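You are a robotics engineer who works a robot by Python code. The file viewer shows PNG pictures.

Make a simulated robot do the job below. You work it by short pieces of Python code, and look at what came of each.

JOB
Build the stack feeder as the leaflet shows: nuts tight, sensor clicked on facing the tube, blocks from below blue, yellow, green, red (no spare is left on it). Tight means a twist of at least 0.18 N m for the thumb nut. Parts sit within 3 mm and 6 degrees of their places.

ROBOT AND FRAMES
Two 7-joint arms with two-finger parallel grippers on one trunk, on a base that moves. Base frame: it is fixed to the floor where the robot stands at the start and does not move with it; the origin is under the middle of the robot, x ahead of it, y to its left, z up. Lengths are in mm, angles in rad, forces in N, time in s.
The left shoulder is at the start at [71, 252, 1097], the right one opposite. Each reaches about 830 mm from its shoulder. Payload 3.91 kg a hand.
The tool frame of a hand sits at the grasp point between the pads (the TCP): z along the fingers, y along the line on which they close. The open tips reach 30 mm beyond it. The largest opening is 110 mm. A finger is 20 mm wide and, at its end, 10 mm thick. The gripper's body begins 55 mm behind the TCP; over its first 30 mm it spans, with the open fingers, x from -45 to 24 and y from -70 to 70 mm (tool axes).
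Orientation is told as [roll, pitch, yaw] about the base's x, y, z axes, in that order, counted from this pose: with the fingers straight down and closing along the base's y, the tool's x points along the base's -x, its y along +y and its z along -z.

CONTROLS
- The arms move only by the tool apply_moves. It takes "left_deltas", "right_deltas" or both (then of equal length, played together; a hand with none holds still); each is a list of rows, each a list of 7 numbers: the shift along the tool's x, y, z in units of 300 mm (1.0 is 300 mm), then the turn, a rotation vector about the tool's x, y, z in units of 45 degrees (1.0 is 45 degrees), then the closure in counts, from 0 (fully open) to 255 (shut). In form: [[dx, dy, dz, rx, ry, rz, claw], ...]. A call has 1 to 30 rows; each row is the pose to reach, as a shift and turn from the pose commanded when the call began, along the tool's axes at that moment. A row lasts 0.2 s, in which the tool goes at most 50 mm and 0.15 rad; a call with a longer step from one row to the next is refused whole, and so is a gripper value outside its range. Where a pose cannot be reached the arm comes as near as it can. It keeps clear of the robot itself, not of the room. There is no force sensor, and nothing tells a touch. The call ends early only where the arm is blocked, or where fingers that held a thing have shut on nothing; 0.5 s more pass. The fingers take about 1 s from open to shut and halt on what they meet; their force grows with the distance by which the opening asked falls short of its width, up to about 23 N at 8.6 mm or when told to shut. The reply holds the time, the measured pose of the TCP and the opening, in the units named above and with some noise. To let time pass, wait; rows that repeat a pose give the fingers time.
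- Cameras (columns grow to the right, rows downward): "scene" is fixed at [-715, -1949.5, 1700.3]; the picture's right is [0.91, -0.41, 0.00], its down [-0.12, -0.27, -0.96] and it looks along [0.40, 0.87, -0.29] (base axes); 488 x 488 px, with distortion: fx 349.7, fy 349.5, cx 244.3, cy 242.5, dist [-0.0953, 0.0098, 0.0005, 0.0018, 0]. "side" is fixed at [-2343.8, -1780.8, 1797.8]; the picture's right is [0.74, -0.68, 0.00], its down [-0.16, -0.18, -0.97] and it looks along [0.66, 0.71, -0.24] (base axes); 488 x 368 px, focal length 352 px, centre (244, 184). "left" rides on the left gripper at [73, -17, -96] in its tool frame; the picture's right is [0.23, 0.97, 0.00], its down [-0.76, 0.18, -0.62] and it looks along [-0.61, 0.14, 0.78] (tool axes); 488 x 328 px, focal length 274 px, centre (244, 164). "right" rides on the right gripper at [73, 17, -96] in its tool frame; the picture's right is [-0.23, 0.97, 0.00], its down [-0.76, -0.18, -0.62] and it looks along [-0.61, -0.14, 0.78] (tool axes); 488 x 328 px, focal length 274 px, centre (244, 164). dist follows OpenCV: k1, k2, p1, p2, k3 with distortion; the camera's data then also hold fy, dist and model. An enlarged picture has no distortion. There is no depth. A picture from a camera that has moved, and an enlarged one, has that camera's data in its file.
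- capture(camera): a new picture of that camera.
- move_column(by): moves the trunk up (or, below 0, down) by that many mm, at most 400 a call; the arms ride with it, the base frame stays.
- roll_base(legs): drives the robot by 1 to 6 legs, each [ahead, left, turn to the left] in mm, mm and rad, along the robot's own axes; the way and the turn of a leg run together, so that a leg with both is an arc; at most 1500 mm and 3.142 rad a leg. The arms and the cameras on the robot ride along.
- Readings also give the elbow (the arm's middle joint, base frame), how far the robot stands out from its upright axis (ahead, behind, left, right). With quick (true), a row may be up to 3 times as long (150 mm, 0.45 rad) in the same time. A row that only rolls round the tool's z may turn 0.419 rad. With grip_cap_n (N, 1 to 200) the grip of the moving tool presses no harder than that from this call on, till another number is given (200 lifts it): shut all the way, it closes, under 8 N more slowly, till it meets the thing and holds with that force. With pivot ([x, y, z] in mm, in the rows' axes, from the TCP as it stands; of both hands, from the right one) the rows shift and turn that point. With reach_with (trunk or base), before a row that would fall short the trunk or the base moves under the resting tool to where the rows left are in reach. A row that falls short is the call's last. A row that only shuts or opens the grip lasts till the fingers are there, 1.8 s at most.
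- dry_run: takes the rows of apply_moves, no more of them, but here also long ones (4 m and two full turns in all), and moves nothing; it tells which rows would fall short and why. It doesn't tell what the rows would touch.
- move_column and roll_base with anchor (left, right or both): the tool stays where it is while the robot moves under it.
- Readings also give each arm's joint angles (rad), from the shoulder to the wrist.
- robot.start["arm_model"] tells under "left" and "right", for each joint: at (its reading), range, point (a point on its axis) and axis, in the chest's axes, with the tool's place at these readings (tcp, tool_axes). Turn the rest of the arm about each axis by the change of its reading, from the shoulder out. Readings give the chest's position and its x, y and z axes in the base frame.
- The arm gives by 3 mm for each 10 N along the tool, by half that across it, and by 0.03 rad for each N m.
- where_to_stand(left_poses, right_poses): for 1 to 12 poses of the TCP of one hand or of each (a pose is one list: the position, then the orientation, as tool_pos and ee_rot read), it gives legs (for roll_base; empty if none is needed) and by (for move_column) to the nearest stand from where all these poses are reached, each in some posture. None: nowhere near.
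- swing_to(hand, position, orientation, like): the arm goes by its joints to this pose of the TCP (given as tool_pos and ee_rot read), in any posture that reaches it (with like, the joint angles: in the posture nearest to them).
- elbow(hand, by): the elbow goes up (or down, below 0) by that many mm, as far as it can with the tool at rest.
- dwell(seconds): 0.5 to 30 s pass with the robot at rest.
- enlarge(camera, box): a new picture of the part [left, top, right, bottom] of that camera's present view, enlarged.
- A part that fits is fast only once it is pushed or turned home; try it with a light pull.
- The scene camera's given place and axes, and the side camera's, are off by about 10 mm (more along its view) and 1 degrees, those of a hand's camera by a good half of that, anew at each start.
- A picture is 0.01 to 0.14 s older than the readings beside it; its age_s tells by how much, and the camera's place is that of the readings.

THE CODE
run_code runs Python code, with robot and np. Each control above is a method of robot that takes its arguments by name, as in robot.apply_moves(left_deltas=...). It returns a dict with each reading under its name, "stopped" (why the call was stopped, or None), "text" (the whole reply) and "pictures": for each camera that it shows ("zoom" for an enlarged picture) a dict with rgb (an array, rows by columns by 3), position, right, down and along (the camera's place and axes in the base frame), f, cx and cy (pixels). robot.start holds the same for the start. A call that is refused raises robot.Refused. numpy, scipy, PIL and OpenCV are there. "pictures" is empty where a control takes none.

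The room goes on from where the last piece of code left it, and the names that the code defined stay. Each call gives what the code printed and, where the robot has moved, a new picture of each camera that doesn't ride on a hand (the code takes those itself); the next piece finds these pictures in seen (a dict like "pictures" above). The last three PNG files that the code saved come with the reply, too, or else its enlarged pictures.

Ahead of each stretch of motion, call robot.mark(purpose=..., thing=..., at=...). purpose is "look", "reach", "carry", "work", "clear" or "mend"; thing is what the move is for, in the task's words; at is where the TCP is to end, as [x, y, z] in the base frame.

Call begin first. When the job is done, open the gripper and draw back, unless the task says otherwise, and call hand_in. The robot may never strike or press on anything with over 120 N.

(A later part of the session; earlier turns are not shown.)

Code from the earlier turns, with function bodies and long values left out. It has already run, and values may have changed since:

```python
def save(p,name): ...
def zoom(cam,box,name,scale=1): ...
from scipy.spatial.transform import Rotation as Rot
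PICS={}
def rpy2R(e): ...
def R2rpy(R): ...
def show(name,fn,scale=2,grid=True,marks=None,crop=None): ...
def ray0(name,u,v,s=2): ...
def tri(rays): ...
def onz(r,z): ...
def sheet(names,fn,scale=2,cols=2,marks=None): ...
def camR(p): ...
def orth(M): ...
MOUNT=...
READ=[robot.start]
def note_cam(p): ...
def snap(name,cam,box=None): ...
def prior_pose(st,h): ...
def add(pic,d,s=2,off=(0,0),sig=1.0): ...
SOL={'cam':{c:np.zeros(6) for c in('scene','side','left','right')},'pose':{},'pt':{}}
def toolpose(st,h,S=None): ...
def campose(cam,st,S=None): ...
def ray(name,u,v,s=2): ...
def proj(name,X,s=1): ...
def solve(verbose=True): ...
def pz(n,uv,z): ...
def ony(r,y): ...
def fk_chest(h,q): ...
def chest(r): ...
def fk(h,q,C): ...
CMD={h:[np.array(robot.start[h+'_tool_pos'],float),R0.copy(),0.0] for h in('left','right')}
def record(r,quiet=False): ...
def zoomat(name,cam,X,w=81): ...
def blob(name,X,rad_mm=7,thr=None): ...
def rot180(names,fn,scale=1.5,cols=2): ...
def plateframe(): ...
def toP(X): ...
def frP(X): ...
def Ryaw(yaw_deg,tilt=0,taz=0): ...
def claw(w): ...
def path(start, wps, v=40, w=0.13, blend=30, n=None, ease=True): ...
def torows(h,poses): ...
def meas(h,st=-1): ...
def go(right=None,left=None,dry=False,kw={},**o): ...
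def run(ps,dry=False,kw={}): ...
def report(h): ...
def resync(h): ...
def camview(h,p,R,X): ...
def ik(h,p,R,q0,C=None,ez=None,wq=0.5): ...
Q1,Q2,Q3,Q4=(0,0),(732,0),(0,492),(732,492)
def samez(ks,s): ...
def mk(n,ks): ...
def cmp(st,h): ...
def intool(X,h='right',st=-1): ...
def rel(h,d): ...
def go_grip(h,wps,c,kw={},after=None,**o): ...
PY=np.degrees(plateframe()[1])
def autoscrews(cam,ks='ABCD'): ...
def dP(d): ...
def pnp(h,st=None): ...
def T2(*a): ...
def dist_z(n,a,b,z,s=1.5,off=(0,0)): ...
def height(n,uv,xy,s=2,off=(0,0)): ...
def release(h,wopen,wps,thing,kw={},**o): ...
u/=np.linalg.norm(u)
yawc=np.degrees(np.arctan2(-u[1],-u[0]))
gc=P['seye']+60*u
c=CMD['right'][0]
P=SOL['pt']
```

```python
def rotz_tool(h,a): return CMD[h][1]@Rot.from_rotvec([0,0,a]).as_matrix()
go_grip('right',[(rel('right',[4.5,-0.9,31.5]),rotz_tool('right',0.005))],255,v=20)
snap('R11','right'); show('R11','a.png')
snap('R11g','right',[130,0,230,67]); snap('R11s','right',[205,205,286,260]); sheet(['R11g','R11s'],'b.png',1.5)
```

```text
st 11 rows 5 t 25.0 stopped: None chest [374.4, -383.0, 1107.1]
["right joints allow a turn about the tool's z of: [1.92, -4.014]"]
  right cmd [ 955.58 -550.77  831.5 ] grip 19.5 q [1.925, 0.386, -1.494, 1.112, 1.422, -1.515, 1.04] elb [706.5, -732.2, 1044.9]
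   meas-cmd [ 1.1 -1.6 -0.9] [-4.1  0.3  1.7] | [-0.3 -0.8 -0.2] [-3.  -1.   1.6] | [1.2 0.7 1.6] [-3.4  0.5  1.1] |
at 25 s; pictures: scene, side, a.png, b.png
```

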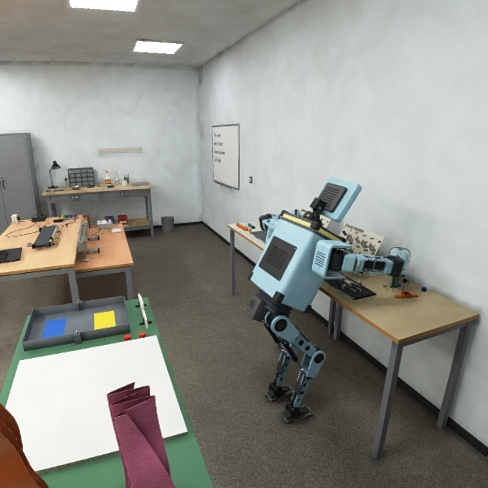

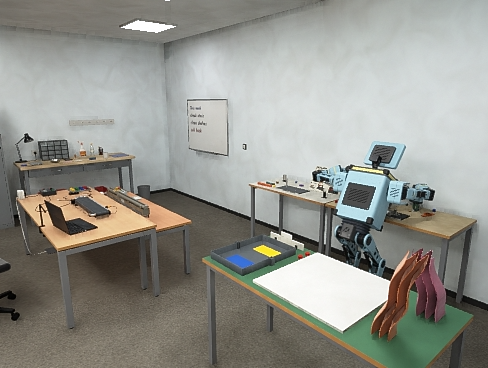

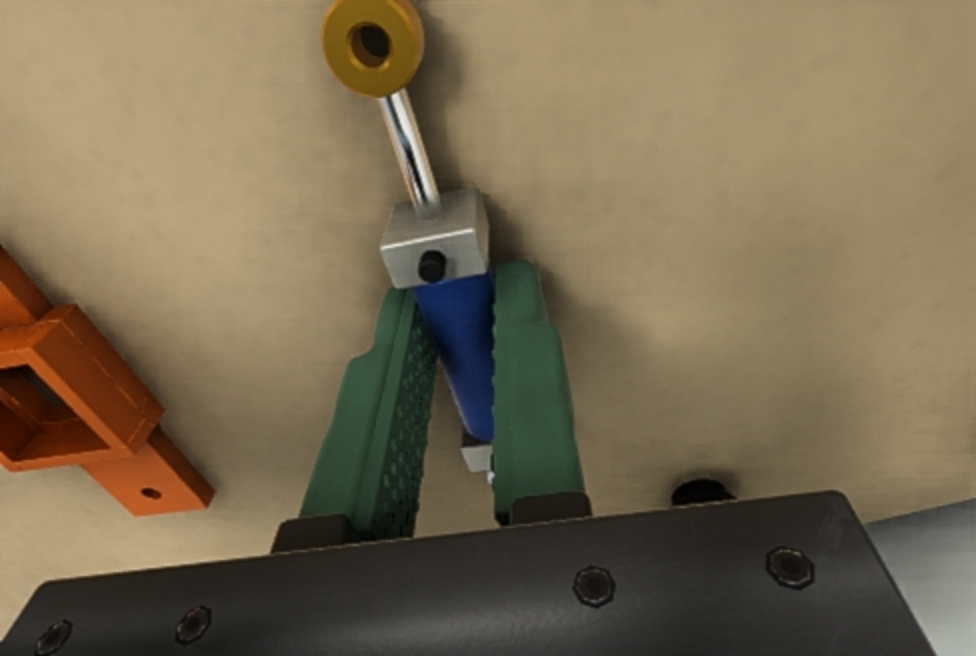

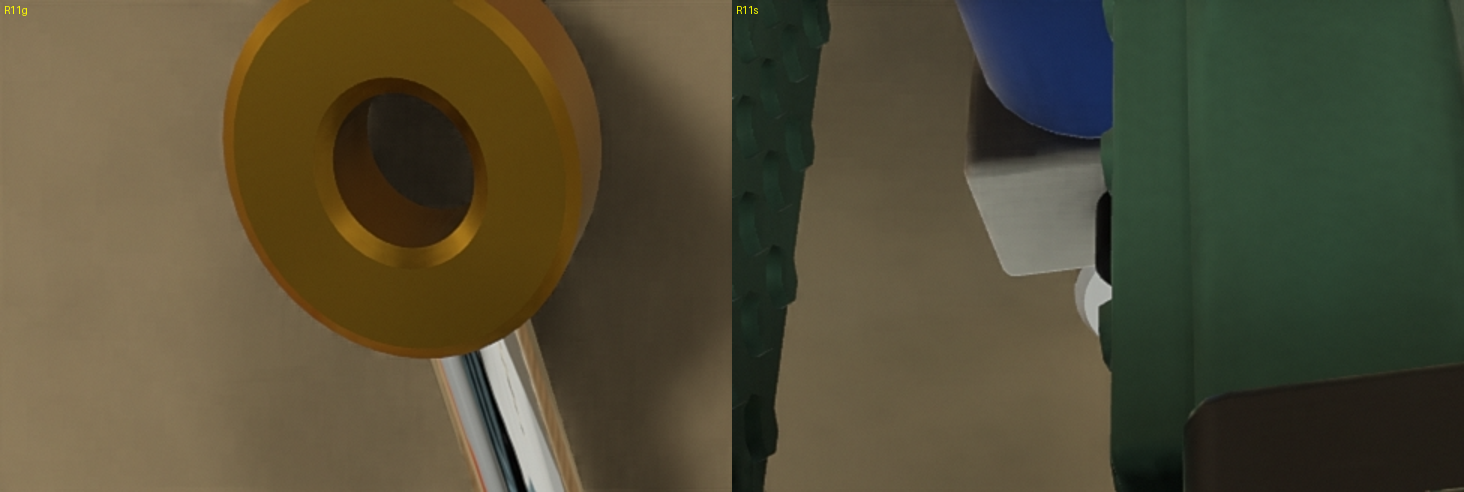

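```python
def tray(n,u,v,s=2,off=(0,0)):
    p=PICS[n]; t,M=MOUNT[p['cam']]; c=SOL['cam'][p['cam']]
    d=M@Rot.from_rotvec(c[3:]*1e-3).as_matrix()@np.array([((u-off[0])/s-p['cx'])/p['f'],((v-off[1])/s-p['cy'])/p['f'],1]); return t+c[:3],d/np.linalg.norm(d)
ge=onz(tray('R11g',400,173,1.5),18.0); print(ge)
Rc=Ryaw(PY+90)
tc=frP([-0.1,72.4+ge[0],877]); print(tc)
robot.mark(purpose='carry',thing='cylinder',at=tc.tolist())
c=CMD['right'][0]
w=[(c+[-5,0,65],),(tc+[15,-10,55],Rc),(tc+[0,0,18.5],Rc)]
go(right=w,dry=True); go(right=w,blend=25)
snap('R12','right'); snap('R12g','right',[110,0,290,121]); zoomat('L12s','left',P['pin']+[0,-5,5]); zoomat('L12a','left',frP([0,72,855]),120)
show('R12','a.png'); sheet(['R12g','L12s','L12a'],'b.png',1.5)
```

```text
[68.02 -0.42 18.  ]
[ 693.99 -318.96  877.  ]
18 rows: every row is in reach
st 12 rows 18 t 29.1 stopped: None chest [374.3, -383.0, 1107.7]
["right joints allow a turn about the tool's z of: [2.793, -3.142]"]
  right cmd [ 693.99 -318.96  895.5 ] grip 19.5 q [2.011, 0.063, -1.531, 1.833, 1.503, -1.625, 0.248] elb [723.8, -623.4, 1071.1]
   meas-cmd [0.1 0.6 0.4] [ 0.2  4.  -3.2] | [-2.9  0.  -1.5] [ 2.7  4.3 -2.4] | [-0.5  0.9  0.4] [-0.2  3.4 -3.6] |
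at 29 s; pictures: scene, side, a.png, b.png
```

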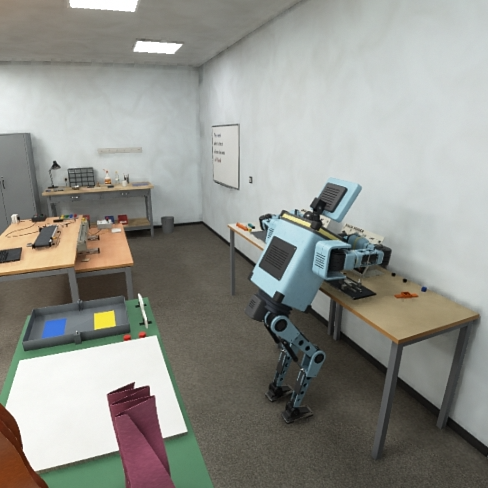

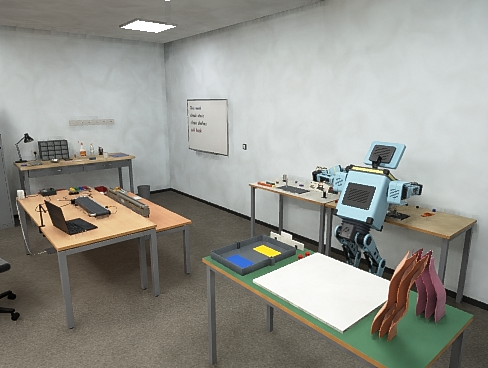

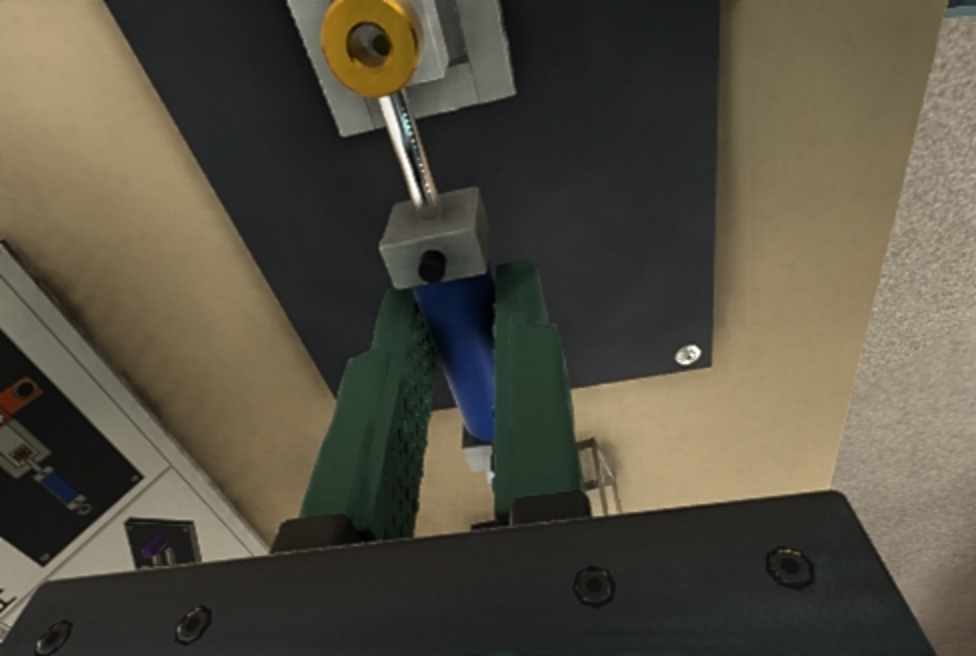

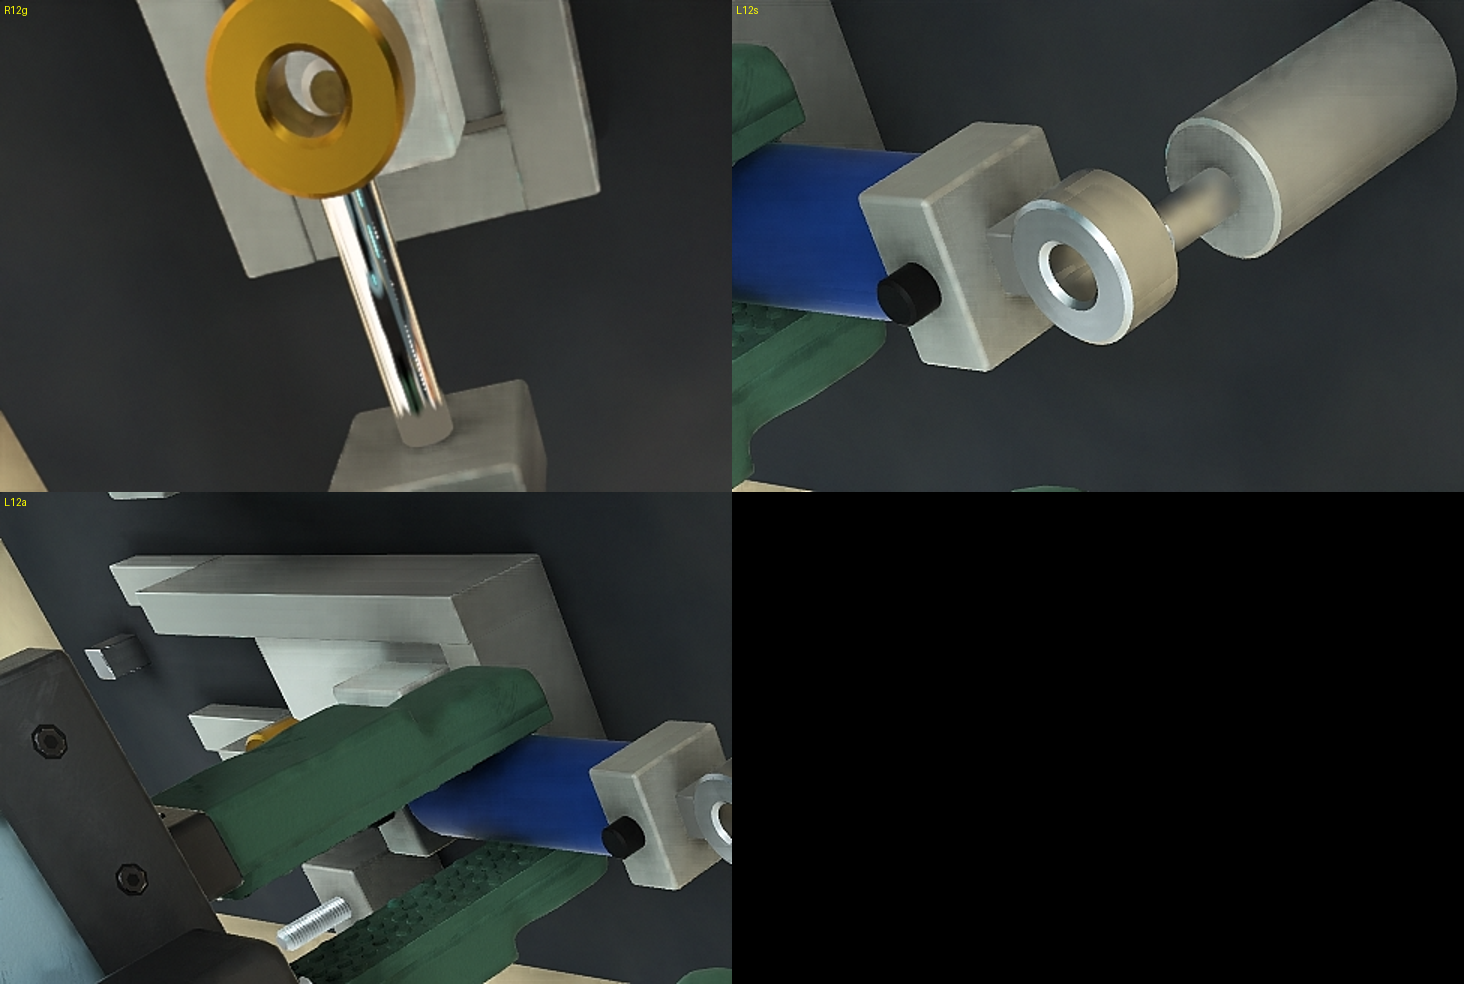

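```python
add('R12g',{'ch_out_f':(248,278),'ch_out_n':(600,192),'ch_in_n':(506,124)},1.5,Q1,.8); autoscrews('right','A'); pnp('right')
add('L12a',{'ch_out_n':(450,598),'ch_in_n':(440,643),'ce_out_n':(136,593),'ce_in_n':(156,634),'peg':(99,664),'studF':(284,942),'pF_b':(302,866)},1.5,Q3,.8); autoscrews('left','B'); pnp('left')
cmp(12,'right')
p,R=toolpose(12,'right')
g=p+R@onz(tray('R12g',303,96,1.5),18.0); print('gold',toP(g),'pin',toP(onz(ray('R12g',329,94,1.5),863.8)))
for dz in(-1,0,1):
    s=onz(ray('L12s',1068-732,276,1.5),g[2]+dz); print('silver',toP(s),np.linalg.norm(s-g))
print('post',toP(onz(ray('L12s',1221-732,190,1.5),849.9)),toP(P['pin']))
zoomat('S12','scene',[693,-320,860],81); show('S12','a.png')
```

```text
right [('A', True, 1.06, array([6.4, 8.8]))]
pnp right 4 rms 0.67 [ 0.59 -1.39 -0.76  0.38  0.28 -0.56]
left [('B', True, 1.04, array([-3.2,  3.3]))]
pnp left 8 rms 0.49 [-0.2   0.14 -0.89  0.58  0.11 -0.21]
12 right vision [ 693.19 -320.05  894.19] others-vision [0.9 1.7 1.7] [-1.7 -0.4  0.2] | [-2.1  1.1 -0.2] [ 0.9 -0.1  0.9] | [0.3 2.  1.7] [-2.1 -1.1 -0.2] | [0.8 1.1 1.3] [-1.8 -4.4  3.4] |
gold [ -0.75  71.27 876.08] pin [ -0.29  73.54 863.8 ]
silver [  0.34 200.85 875.08] 129.58369865220277
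silver [ -0.19 201.96 876.08] 130.68855917053654
silver [ -0.73 203.07 877.08] 131.80332460047308
post [  0.18 204.94 849.9 ] [ -0.09 204.68 863.71]
at 29 s; pictures: a.png
```

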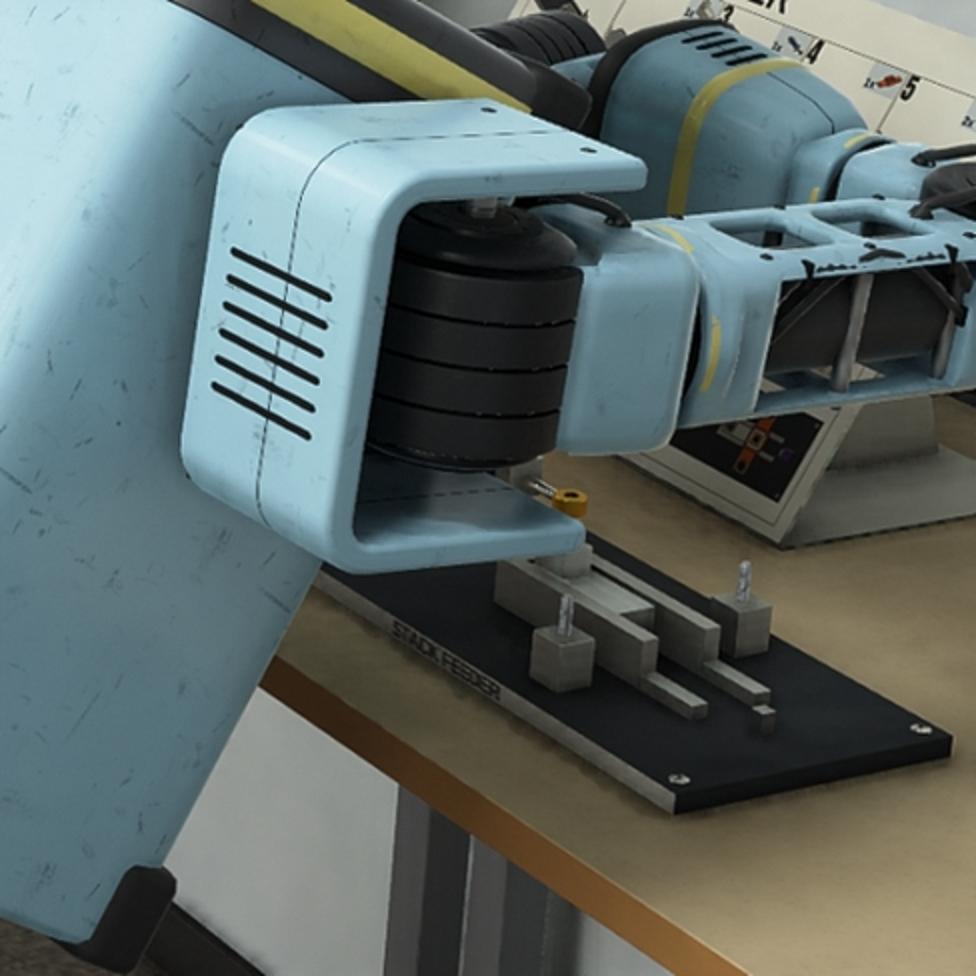

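```python
c=CMD['right'][0]
go(right=[(c+dP([0.7,1.5,-2.5]),)],v=4)
def cyl_look(tag):
    snap('Rg'+tag,'right',[145,0,226,55]); snap('Rh'+tag,'right',[110,0,290,121]); zoomat('Ls'+tag,'left',P['pin']+[0,-5,5]); zoomat('La'+tag,'left',frP([0,72,855]),120)
    sheet(['Rg'+tag,'Ls'+tag,'La'+tag,'Rh'+tag],'a.png',1.5)
cyl_look('13')
```

```text
st 13 rows 2 t 29.7 stopped: None chest [374.3, -383.1, 1107.7]
["right joints allow a turn about the tool's z of: [2.793, -3.142]"]
  right cmd [ 694.76 -317.49  893.  ] grip 19.5 q [2.005, 0.061, -1.534, 1.824, 1.499, -1.623, 0.241] elb [726.0, -623.8, 1069.9]
   meas-cmd [0.4 0.6 0.3] [ 0.2  5.  -3.2] | [-1.8 -0.4 -0.6] [ 2.6  6.2 -3.2] | [ 0.1  0.1 -0.1] [-1.   6.3 -3.5] |
at 30 s; pictures: scene, side, a.png
```

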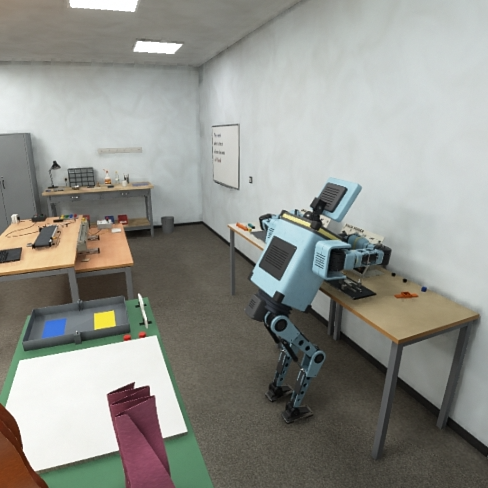

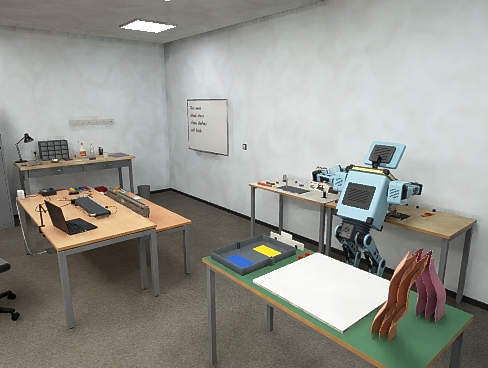

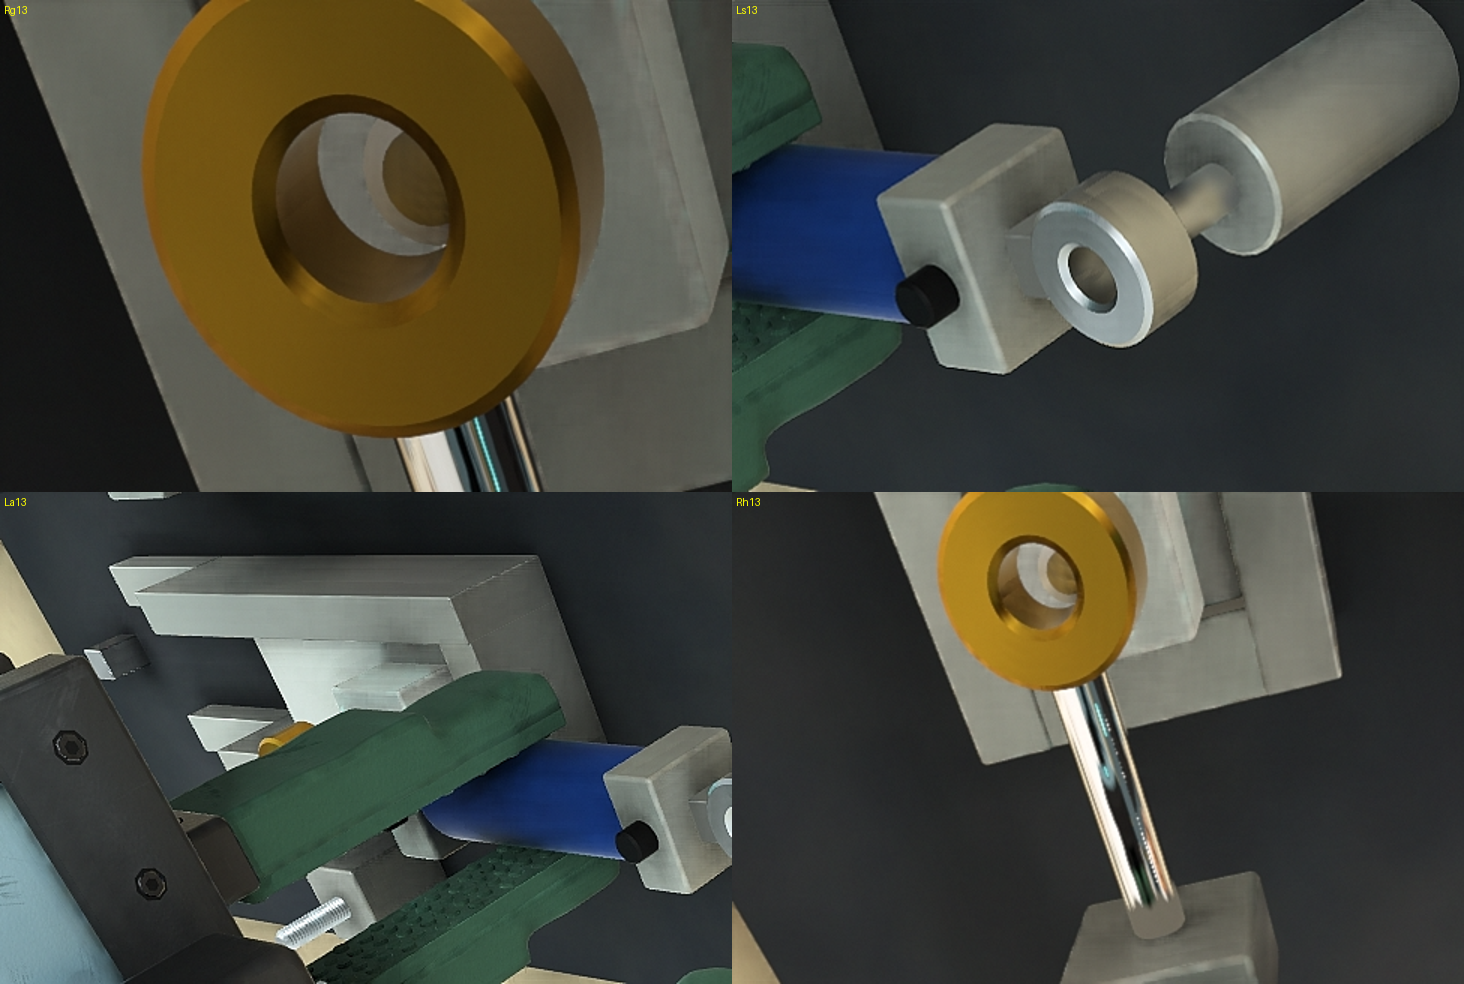

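```python
add('Rh13',{'ch_out_f':(984,765),'ch_out_n':(1341,676),'ch_in_n':(1246,607)},1.5,Q4,.8); autoscrews('right','A'); pnp('right')
add('La13',{'ch_out_n':(450,599),'ch_in_n':(440,644),'ce_out_n':(136,593),'ce_in_n':(156,634),'peg':(99,664),'studF':(284,942),'pF_b':(302,867)},1.5,Q3,.8); autoscrews('left','B'); pnp('left')
p,R=toolpose(13,'right'); cmp(13,'right')
g=p+R@onz(tray('Rg13',358,210,1.5),17.6); print('gold',toP(g),'pin',toP(onz(ray('Rg13',430,173,1.5),863.8)))
print('hole bottom',onz(tray('Rg13',399,165,1.5),17.6+8.3),onz(tray('Rg13',358,210,1.5),17.6))
for dz in(0,0.5,1):
    s=onz(ray('Ls13',1087-732,278,1.5),g[2]+dz); print('silver',toP(s),np.linalg.norm(s-g))
print('post',toP(onz(ray('Ls13',1221-732,187,1.5),849.9)))
def circ(X,r,n=24): return [np.asarray(X)+r*np.array([np.cos(a),np.sin(a),0]) for a in np.arange(n)*2*np.pi/n]
pin=onz(ray('Rg13',430,173,1.5),863.8)
show('Rg13','a.png',2,marks=mk('Rg13',circ(pin,2,12)+circ(pin-[0,0,1],3,12)+circ(g,4.2,16)+circ(g-[0,0,8.3],3.5,16)))
```

```text
right [('A', True, 1.04, array([7.6, 9.8]))]
pnp right 4 rms 0.73 [ 0.68 -1.56 -0.68 -0.01  0.09 -0.92]
left [('B', True, 1.03, array([-2.7,  1.9]))]
pnp left 8 rms 0.57 [-0.25  0.3  -0.45  0.13 -0.02  0.06]
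13 right vision [ 694.76 -318.94  892.15] others-vision [0.4 2.  1.2] [-1.2 -0.7  0.9] | [-1.8  1.1  0.2] [1.2 0.5 0.9] | [0.1 1.6 0.8] [-2.4  0.7  0.6] | [-0.   1.4  0.9] [-1.4 -5.7  4.1] |
gold [  0.56  72.36 874.47] pin [ -0.46  73.28 863.8 ]
hole bottom [68.17 -0.03 25.9 ] [68.13 -0.32 17.6 ]
silver [  1.08 203.22 874.47] 130.85939241457118
silver [  0.81 203.77 874.97] 131.408122564936
silver [  0.54 204.32 875.47] 131.95929770721588
post [  0.3  204.79 849.9 ]
at 30 s; pictures: a.png
```

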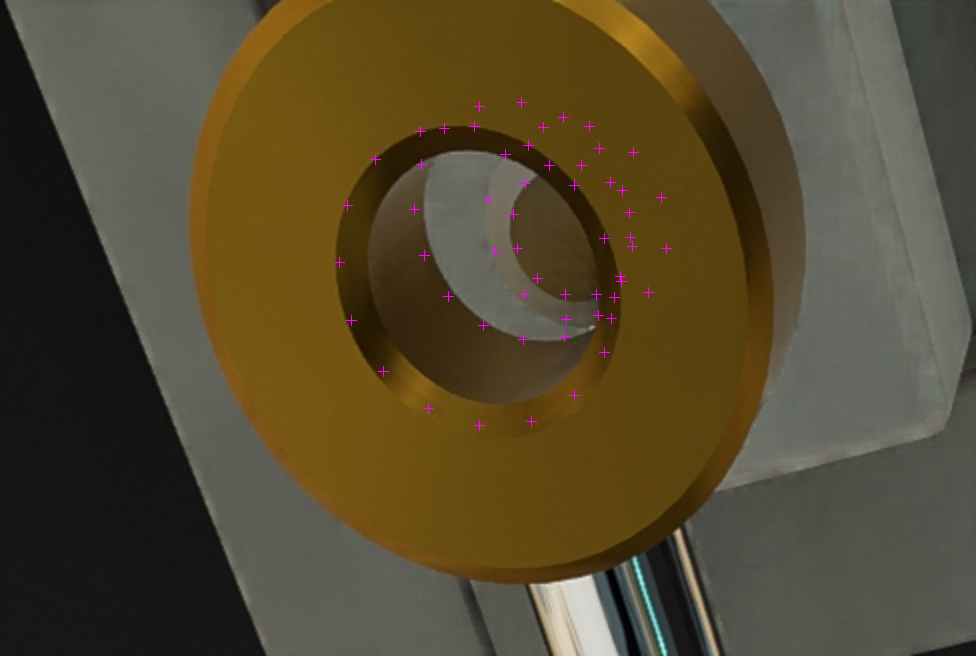

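```python
c=CMD['right'][0]
go(right=[(c+dP([-0.5,0.55,-1]),),(c+dP([-0.5,0.55,-7]),)],v=3.5,blend=0.5)
cyl_look('14')
```

```text
st 14 rows 4 t 30.9 stopped: None chest [374.3, -383.1, 1107.7]
["right joints allow a turn about the tool's z of: [2.793, -3.142]"]
  right cmd [ 694.28 -316.92  886.  ] grip 19.5 q [1.995, 0.058, -1.543, 1.82, 1.485, -1.614, 0.241] elb [723.8, -621.7, 1066.6]
   meas-cmd [1.4 0.6 0.2] [ 0.2  5.  -3.2] | [-1.2  0.3  0.1] [ 3.6  6.4 -3.7] | [0.6 1.2 0.8] [ 1.4  5.  -4.4] |
at 31 s; pictures: scene, side, a.png
```

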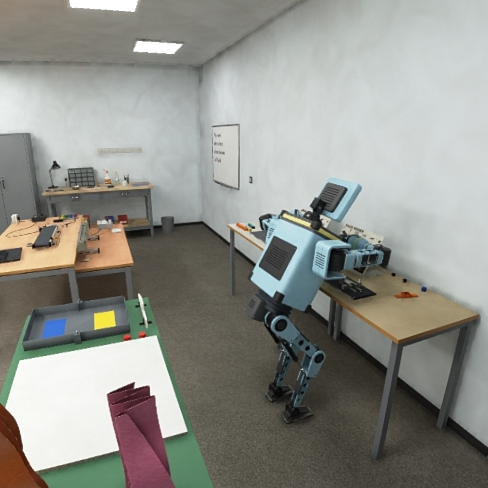

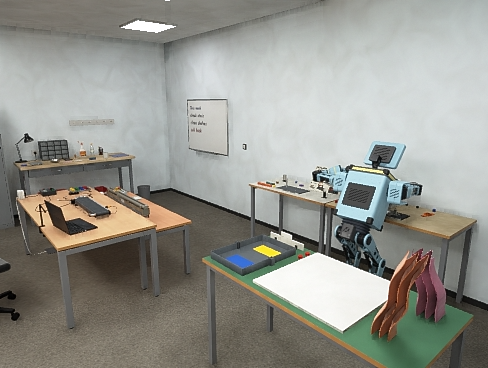

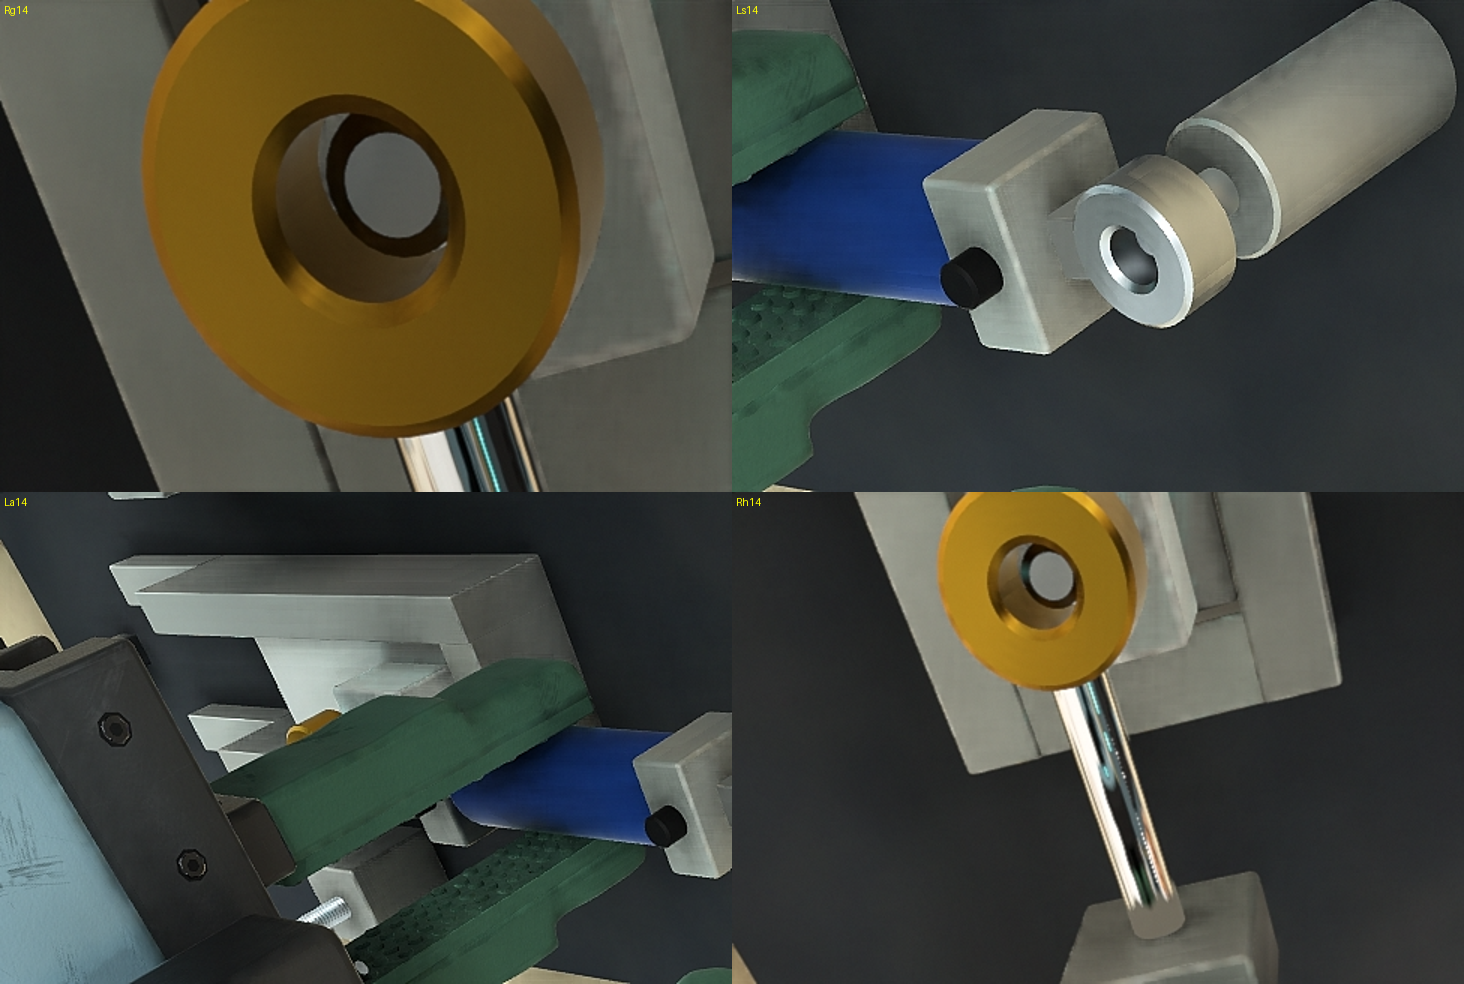

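```python
c=CMD['right'][0]
go(right=[(c+dP([0,0.1,-8.8]),)],v=6)
cyl_look('15')
```

```text
st 15 rows 3 t 31.8 stopped: None chest [374.1, -383.2, 1107.7]
["right joints allow a turn about the tool's z of: [2.793, -3.142]"]
  right cmd [ 694.29 -316.82  877.2 ] grip 19.5 q [1.983, 0.059, -1.557, 1.822, 1.464, -1.604, 0.239] elb [725.8, -623.9, 1059.8]
   meas-cmd [0.7 0.5 1.7] [-1.  -1.   0.8] | [-2.   0.4 -0.4] [ 1.7  0.6 -0.9] | [0.5 0.7 1.4] [ 1.5 -1.2 -0.8] |
at 32 s; pictures: scene, side, a.png
```

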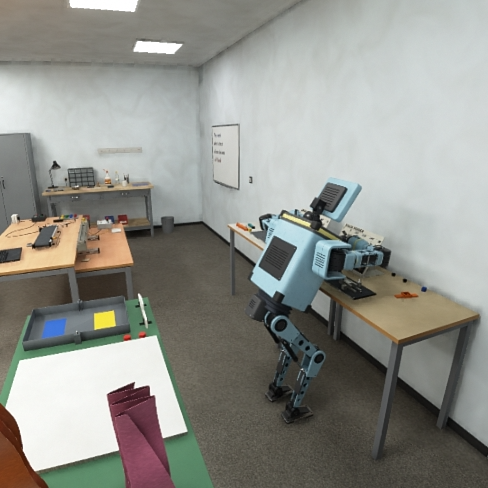

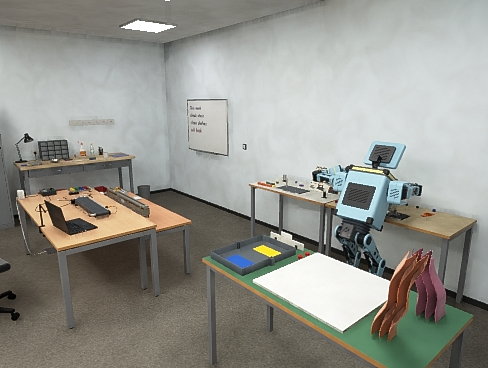

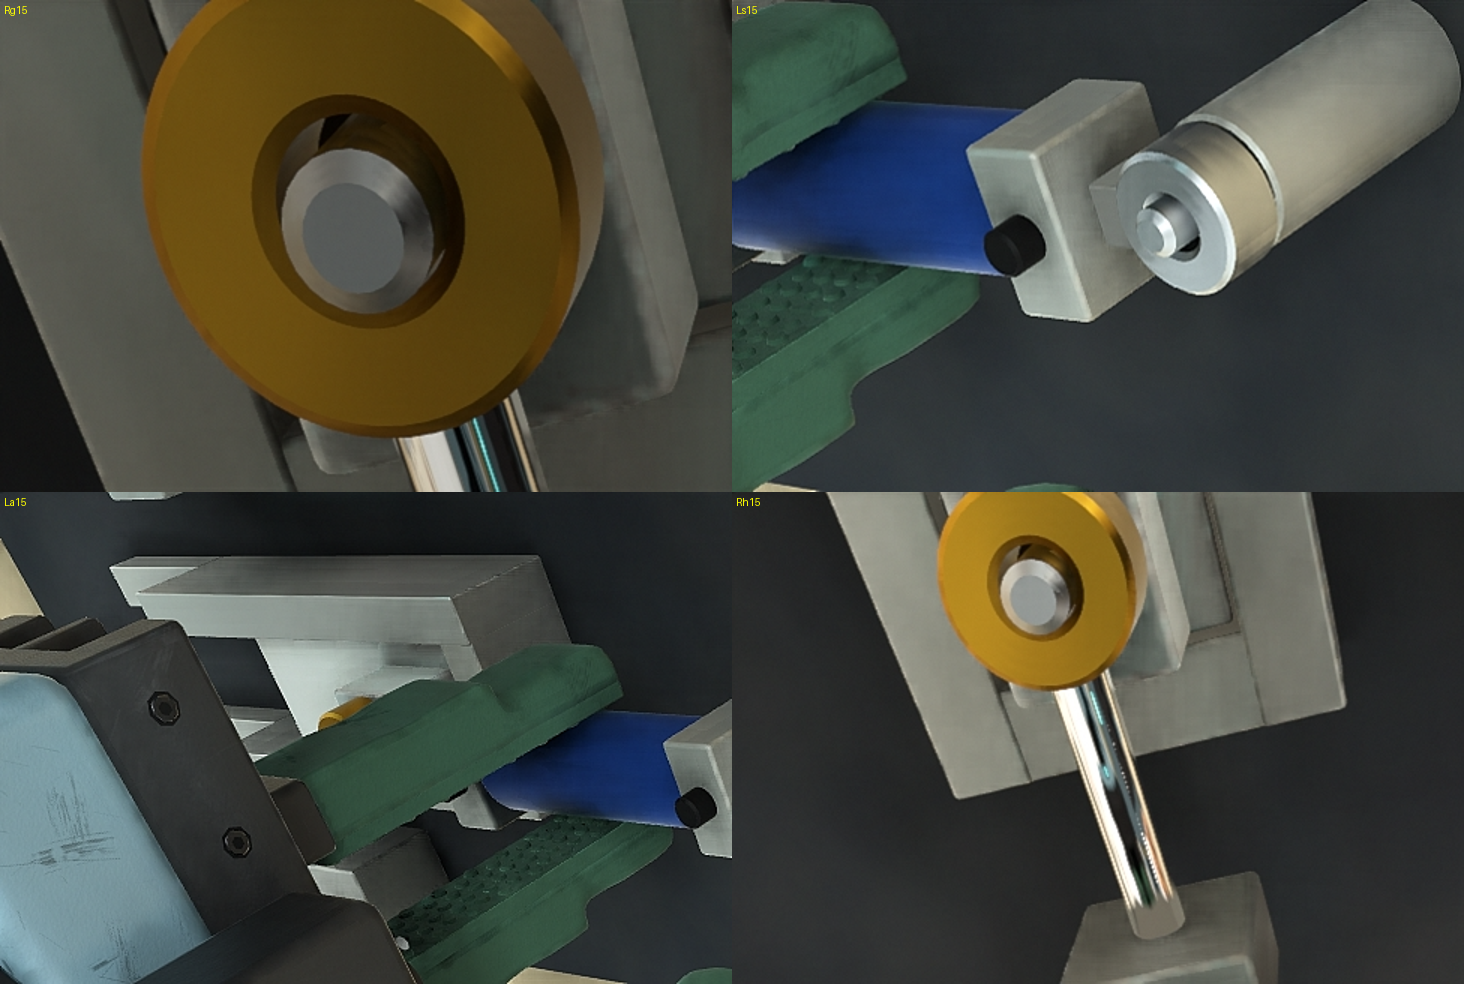

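```python
c=CMD['right'][0]
robot.mark(purpose='clear',thing='cylinder',at=c.tolist())
run({'right':[(c,CMD['right'][1],claw(45))]})
gb=(P['bhN']+P['bhF'])/2; gb[2]=832; d=P['bhF']-P['bhN']; yawb=np.degrees(np.arctan2(d[1],d[0])); print(gb,yawb)
robot.mark(purpose='reach',thing='orange tube bracket',at=gb.tolist())
go(right=[(c+[0,0,55],),(gb+[-15,10,72],Ryaw(yawb),claw(68)),(gb+[0,0,30],)],blend=22)
snap('R17','right'); zoomat('R17n','right',P['bhN']); zoomat('R17f','right',P['bhF']); zoomat('R17c','right',(P['co_nl']+P['co_fr'])/2,150); zoomat('L17','left',frP([0,140,855]),170)
show('R17','a.png'); sheet(['R17n','R17f','R17c','L17'],'b.png',1.5)
```

```text
st 16 rows 1 t 32.6 stopped: None chest [374.2, -383.0, 1107.7]
["right joints allow a turn about the tool's z of: [2.793, -3.142]"]
  right cmd [ 694.29 -316.82  877.2 ] grip 45.1 q [1.983, 0.059, -1.56, 1.824, 1.461, -1.604, 0.239] elb [724.3, -623.6, 1061.6]
   meas-cmd [-0.1 -0.8  0.6] [-1.2 -4.  -0.2] | [-2.8 -0.3 -1.1] [ 1.1 -1.3  1.5] | [0.4 0.4 0.4] [-0.8 -3.8  1.5] |
[ 915.93 -679.61  832.  ] -18.804280672706767
st 17 rows 18 t 36.7 stopped: None chest [374.3, -383.1, 1107.2]
["right joints allow a turn about the tool's z of: [1.92, -3.84]"]
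  right cmd [ 915.93 -679.61  862.  ] grip 66.3 q [1.934, 0.756, -1.449, 1.405, 1.452, -1.564, 0.977] elb [651.0, -839.1, 1058.4]
   meas-cmd [-0.1 -0.5 -0.2] [-3.2  0.  -0.8] | [-1.5 -1.9 -1.2] [-1.4 -2.4 -0.1] | [ 0.4 -0.3  0.8] [-2.5  0.  -2.4] |
at 37 s; pictures: scene, side, a.png, b.png
```

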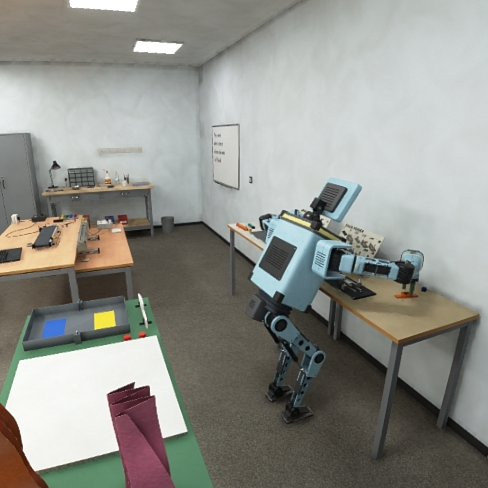

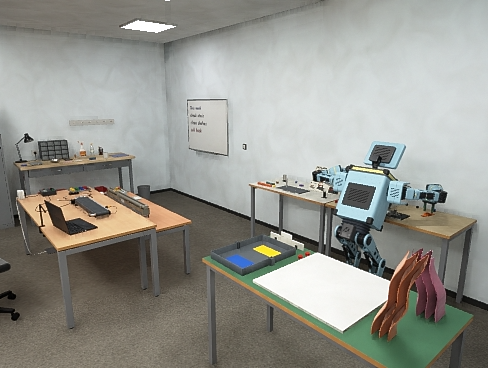

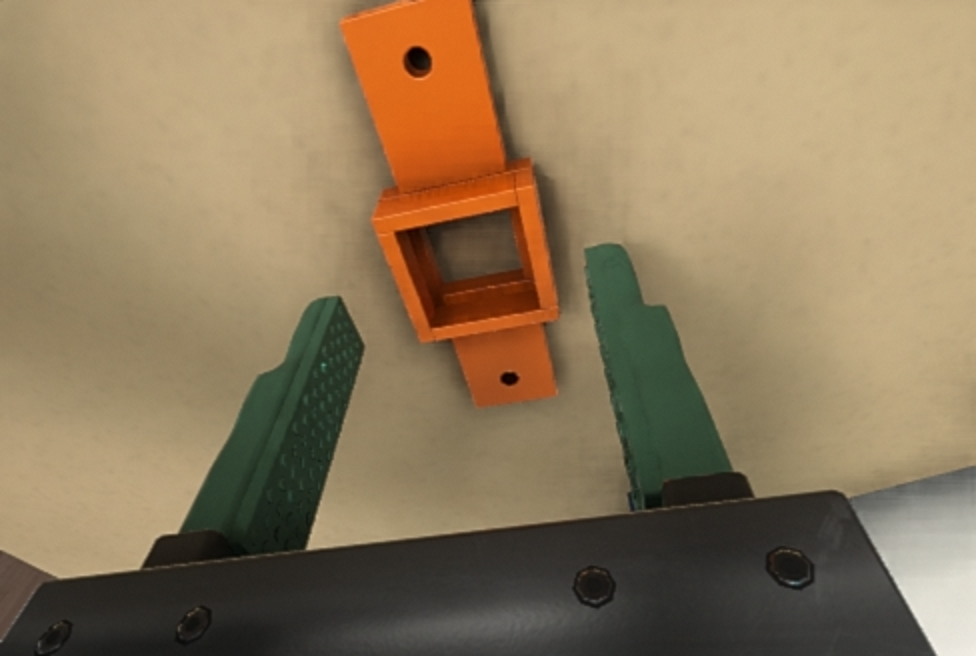

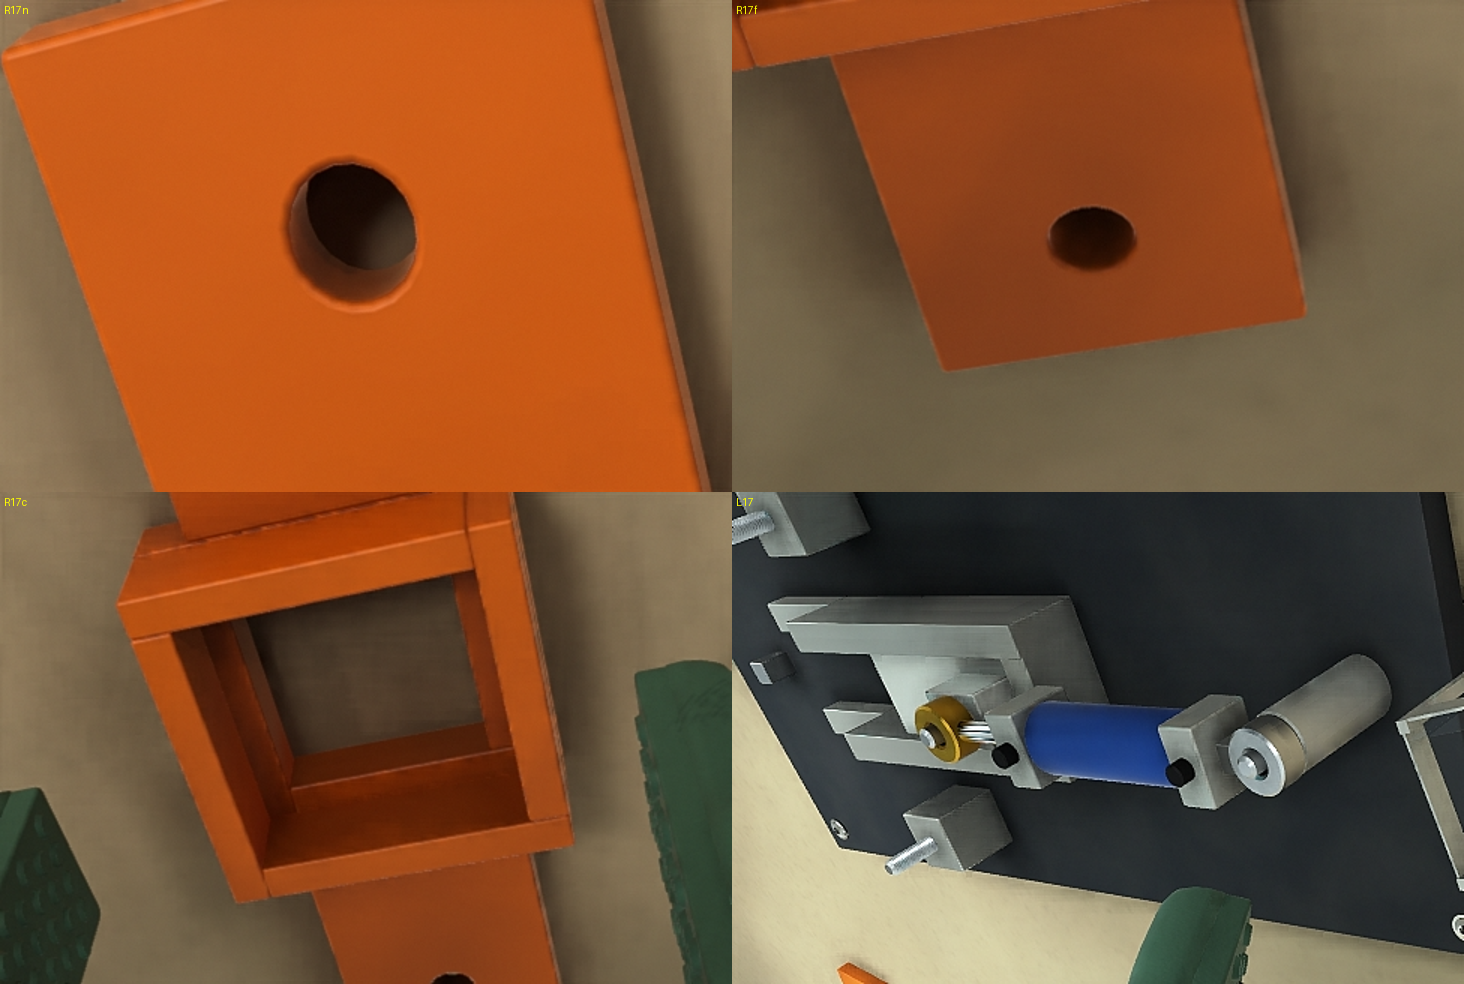

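```python
add('R17n',{'bhN':(352,234)},1.5,Q1,1.2); add('R17f',{'bhF':(1092,239)},1.5,Q2,1.2)
add('R17c',{'co_nr':(116,604),'co_nl':(511,520),'co_fl':(573,846),'co_fr':(235,904)},1.5,Q3,1)
solve(False); P=SOL['pt']; cmp(17,'right')
for k in ['bhN','bhF','co_nl','co_fl','co_fr','co_nr']: print(k,P[k],intool(P[k]))
zc=P['co_nl'][2]
inn=[onz(ray('R17c',u,v-492,1.5),zc) for u,v in [(171,633),(476,569),(528,821),(263,869)]]; print([np.linalg.norm(inn[i]-inn[i-1]) for i in range(4)])
print(np.linalg.norm(P['bhN']-P['bhF']),np.linalg.norm(P['studN']-P['studF']))
print([np.linalg.norm(P['tb_'+a]-P['tb_'+b]) for a,b in('ab','bc','cd','da')])
```

```text
rms 0.54 big: [('R3n', 'nut2', [0.3, 2.9]), ('R4s', ('T', 'right', -10, -21.9, 30), [2.5, 1.6])]
17 right vision [ 915.68 -680.34  861.64] others-vision [0.1 0.2 0.2] [-0.9  1.4 -0.4] | [-1.2 -1.1 -0.8] [ 0.9 -1.   0.3] | [0.6 0.5 1.1] [-0.2  1.4 -2. ] | [0.3 0.7 0.4] [2.3 1.4 0.4] |
bhN [ 862.43 -661.42  806.3 ] [56.62  0.82 55.22]
bhF [ 968.42 -697.46  805.99] [-55.32   0.91  55.76]
co_nl [ 901.22 -650.68  817.79] [23.35 23.48 43.76]
co_fl [ 944.16 -665.35  818.04] [-22.02  23.46  43.6 ]
co_fr [ 929.56 -708.52  817.91] [-22.14 -22.11  43.81]
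co_nr [ 886.49 -693.42  818.36] [ 23.5  -21.72  43.26]
[np.float64(35.7106940553999), np.float64(35.758987314631376), np.float64(35.598765440727206), np.float64(35.23154163793679)]
111.94428179812697 111.76258971569274
[np.float64(35.10854207176712), np.float64(35.18588611357051), np.float64(35.53332259297716), np.float64(35.458029989806136)]
at 37 s; pictures: none, as the robot has not moved
```

```python
go_grip('right',[(rel('right',[0.6,0.85,30]),)],255,v=20)
snap('R18n','right',[150,25,231,80]); snap('R18f','right',[205,185,286,240])
c=CMD['right'][0]; tb=frP([0,0,c[2]+38]); print(tb)
if 42<READ[-1]['right_grip_width']<47:
    robot.mark(purpose='carry',thing='orange tube bracket',at=tb.tolist())
    go(right=[(c+[-10,5,70],),(tb+[12,-12,48],Ryaw(PY)),(tb+[0.5,0.5,25.5],)],blend=22)
def br_look(tag):
    snap('Rn'+tag,'right',[150,25,231,80]); snap('Rf'+tag,'right',[205,185,286,240]); snap('R'+tag,'right'); zoomat('Ln'+tag,'left',P['studN']); zoomat('Lf'+tag,'left',P['studF'])
    sheet(['Rn'+tag,'Rf'+tag,'Ln'+tag,'Lf'+tag],'a.png',1.5); show('R'+tag,'b.png')
br_look('19')
```

```text
st 18 rows 5 t 38.6 stopped: None chest [374.2, -383.0, 1107.8]
["right joints allow a turn about the tool's z of: [2.094, -3.84]"]
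  right cmd [ 915.64 -678.61  832.  ] grip 45.4 q [1.899, 0.744, -1.484, 1.384, 1.436, -1.501, 0.972] elb [654.4, -837.8, 1048.6]
   meas-cmd [ 0.7 -0.8  0.2] [-3.8 -1.9 -0.8] | [-0.9 -1.5 -1.4] [-2.6 -0.8 -0.3] | [1.2 0.4 1.2] [-2.9 -0.3 -1.1] |
[ 687.67 -459.06  870.  ]
st 19 rows 12 t 41.5 stopped: None chest [374.5, -383.7, 1106.3]
["right joints allow a turn about the tool's z of: [1.222, -4.712]"]
  right cmd [ 688.17 -458.56  895.5 ] grip 45.4 q [1.976, 0.49, -1.485, 2.197, 1.501, -1.658, 1.749] elb [699.7, -763.2, 1063.3]
   meas-cmd [ 0.8 -0.7  0.5] [-3.1 -2.9 -2.4] | [-1.7  0.5 -0.2] [-0.3 -3.5 -0.1] | [0.4 1.1 1. ] [-1.7 -2.1 -1. ] |
at 41 s; pictures: scene, side, a.png, b.png
```

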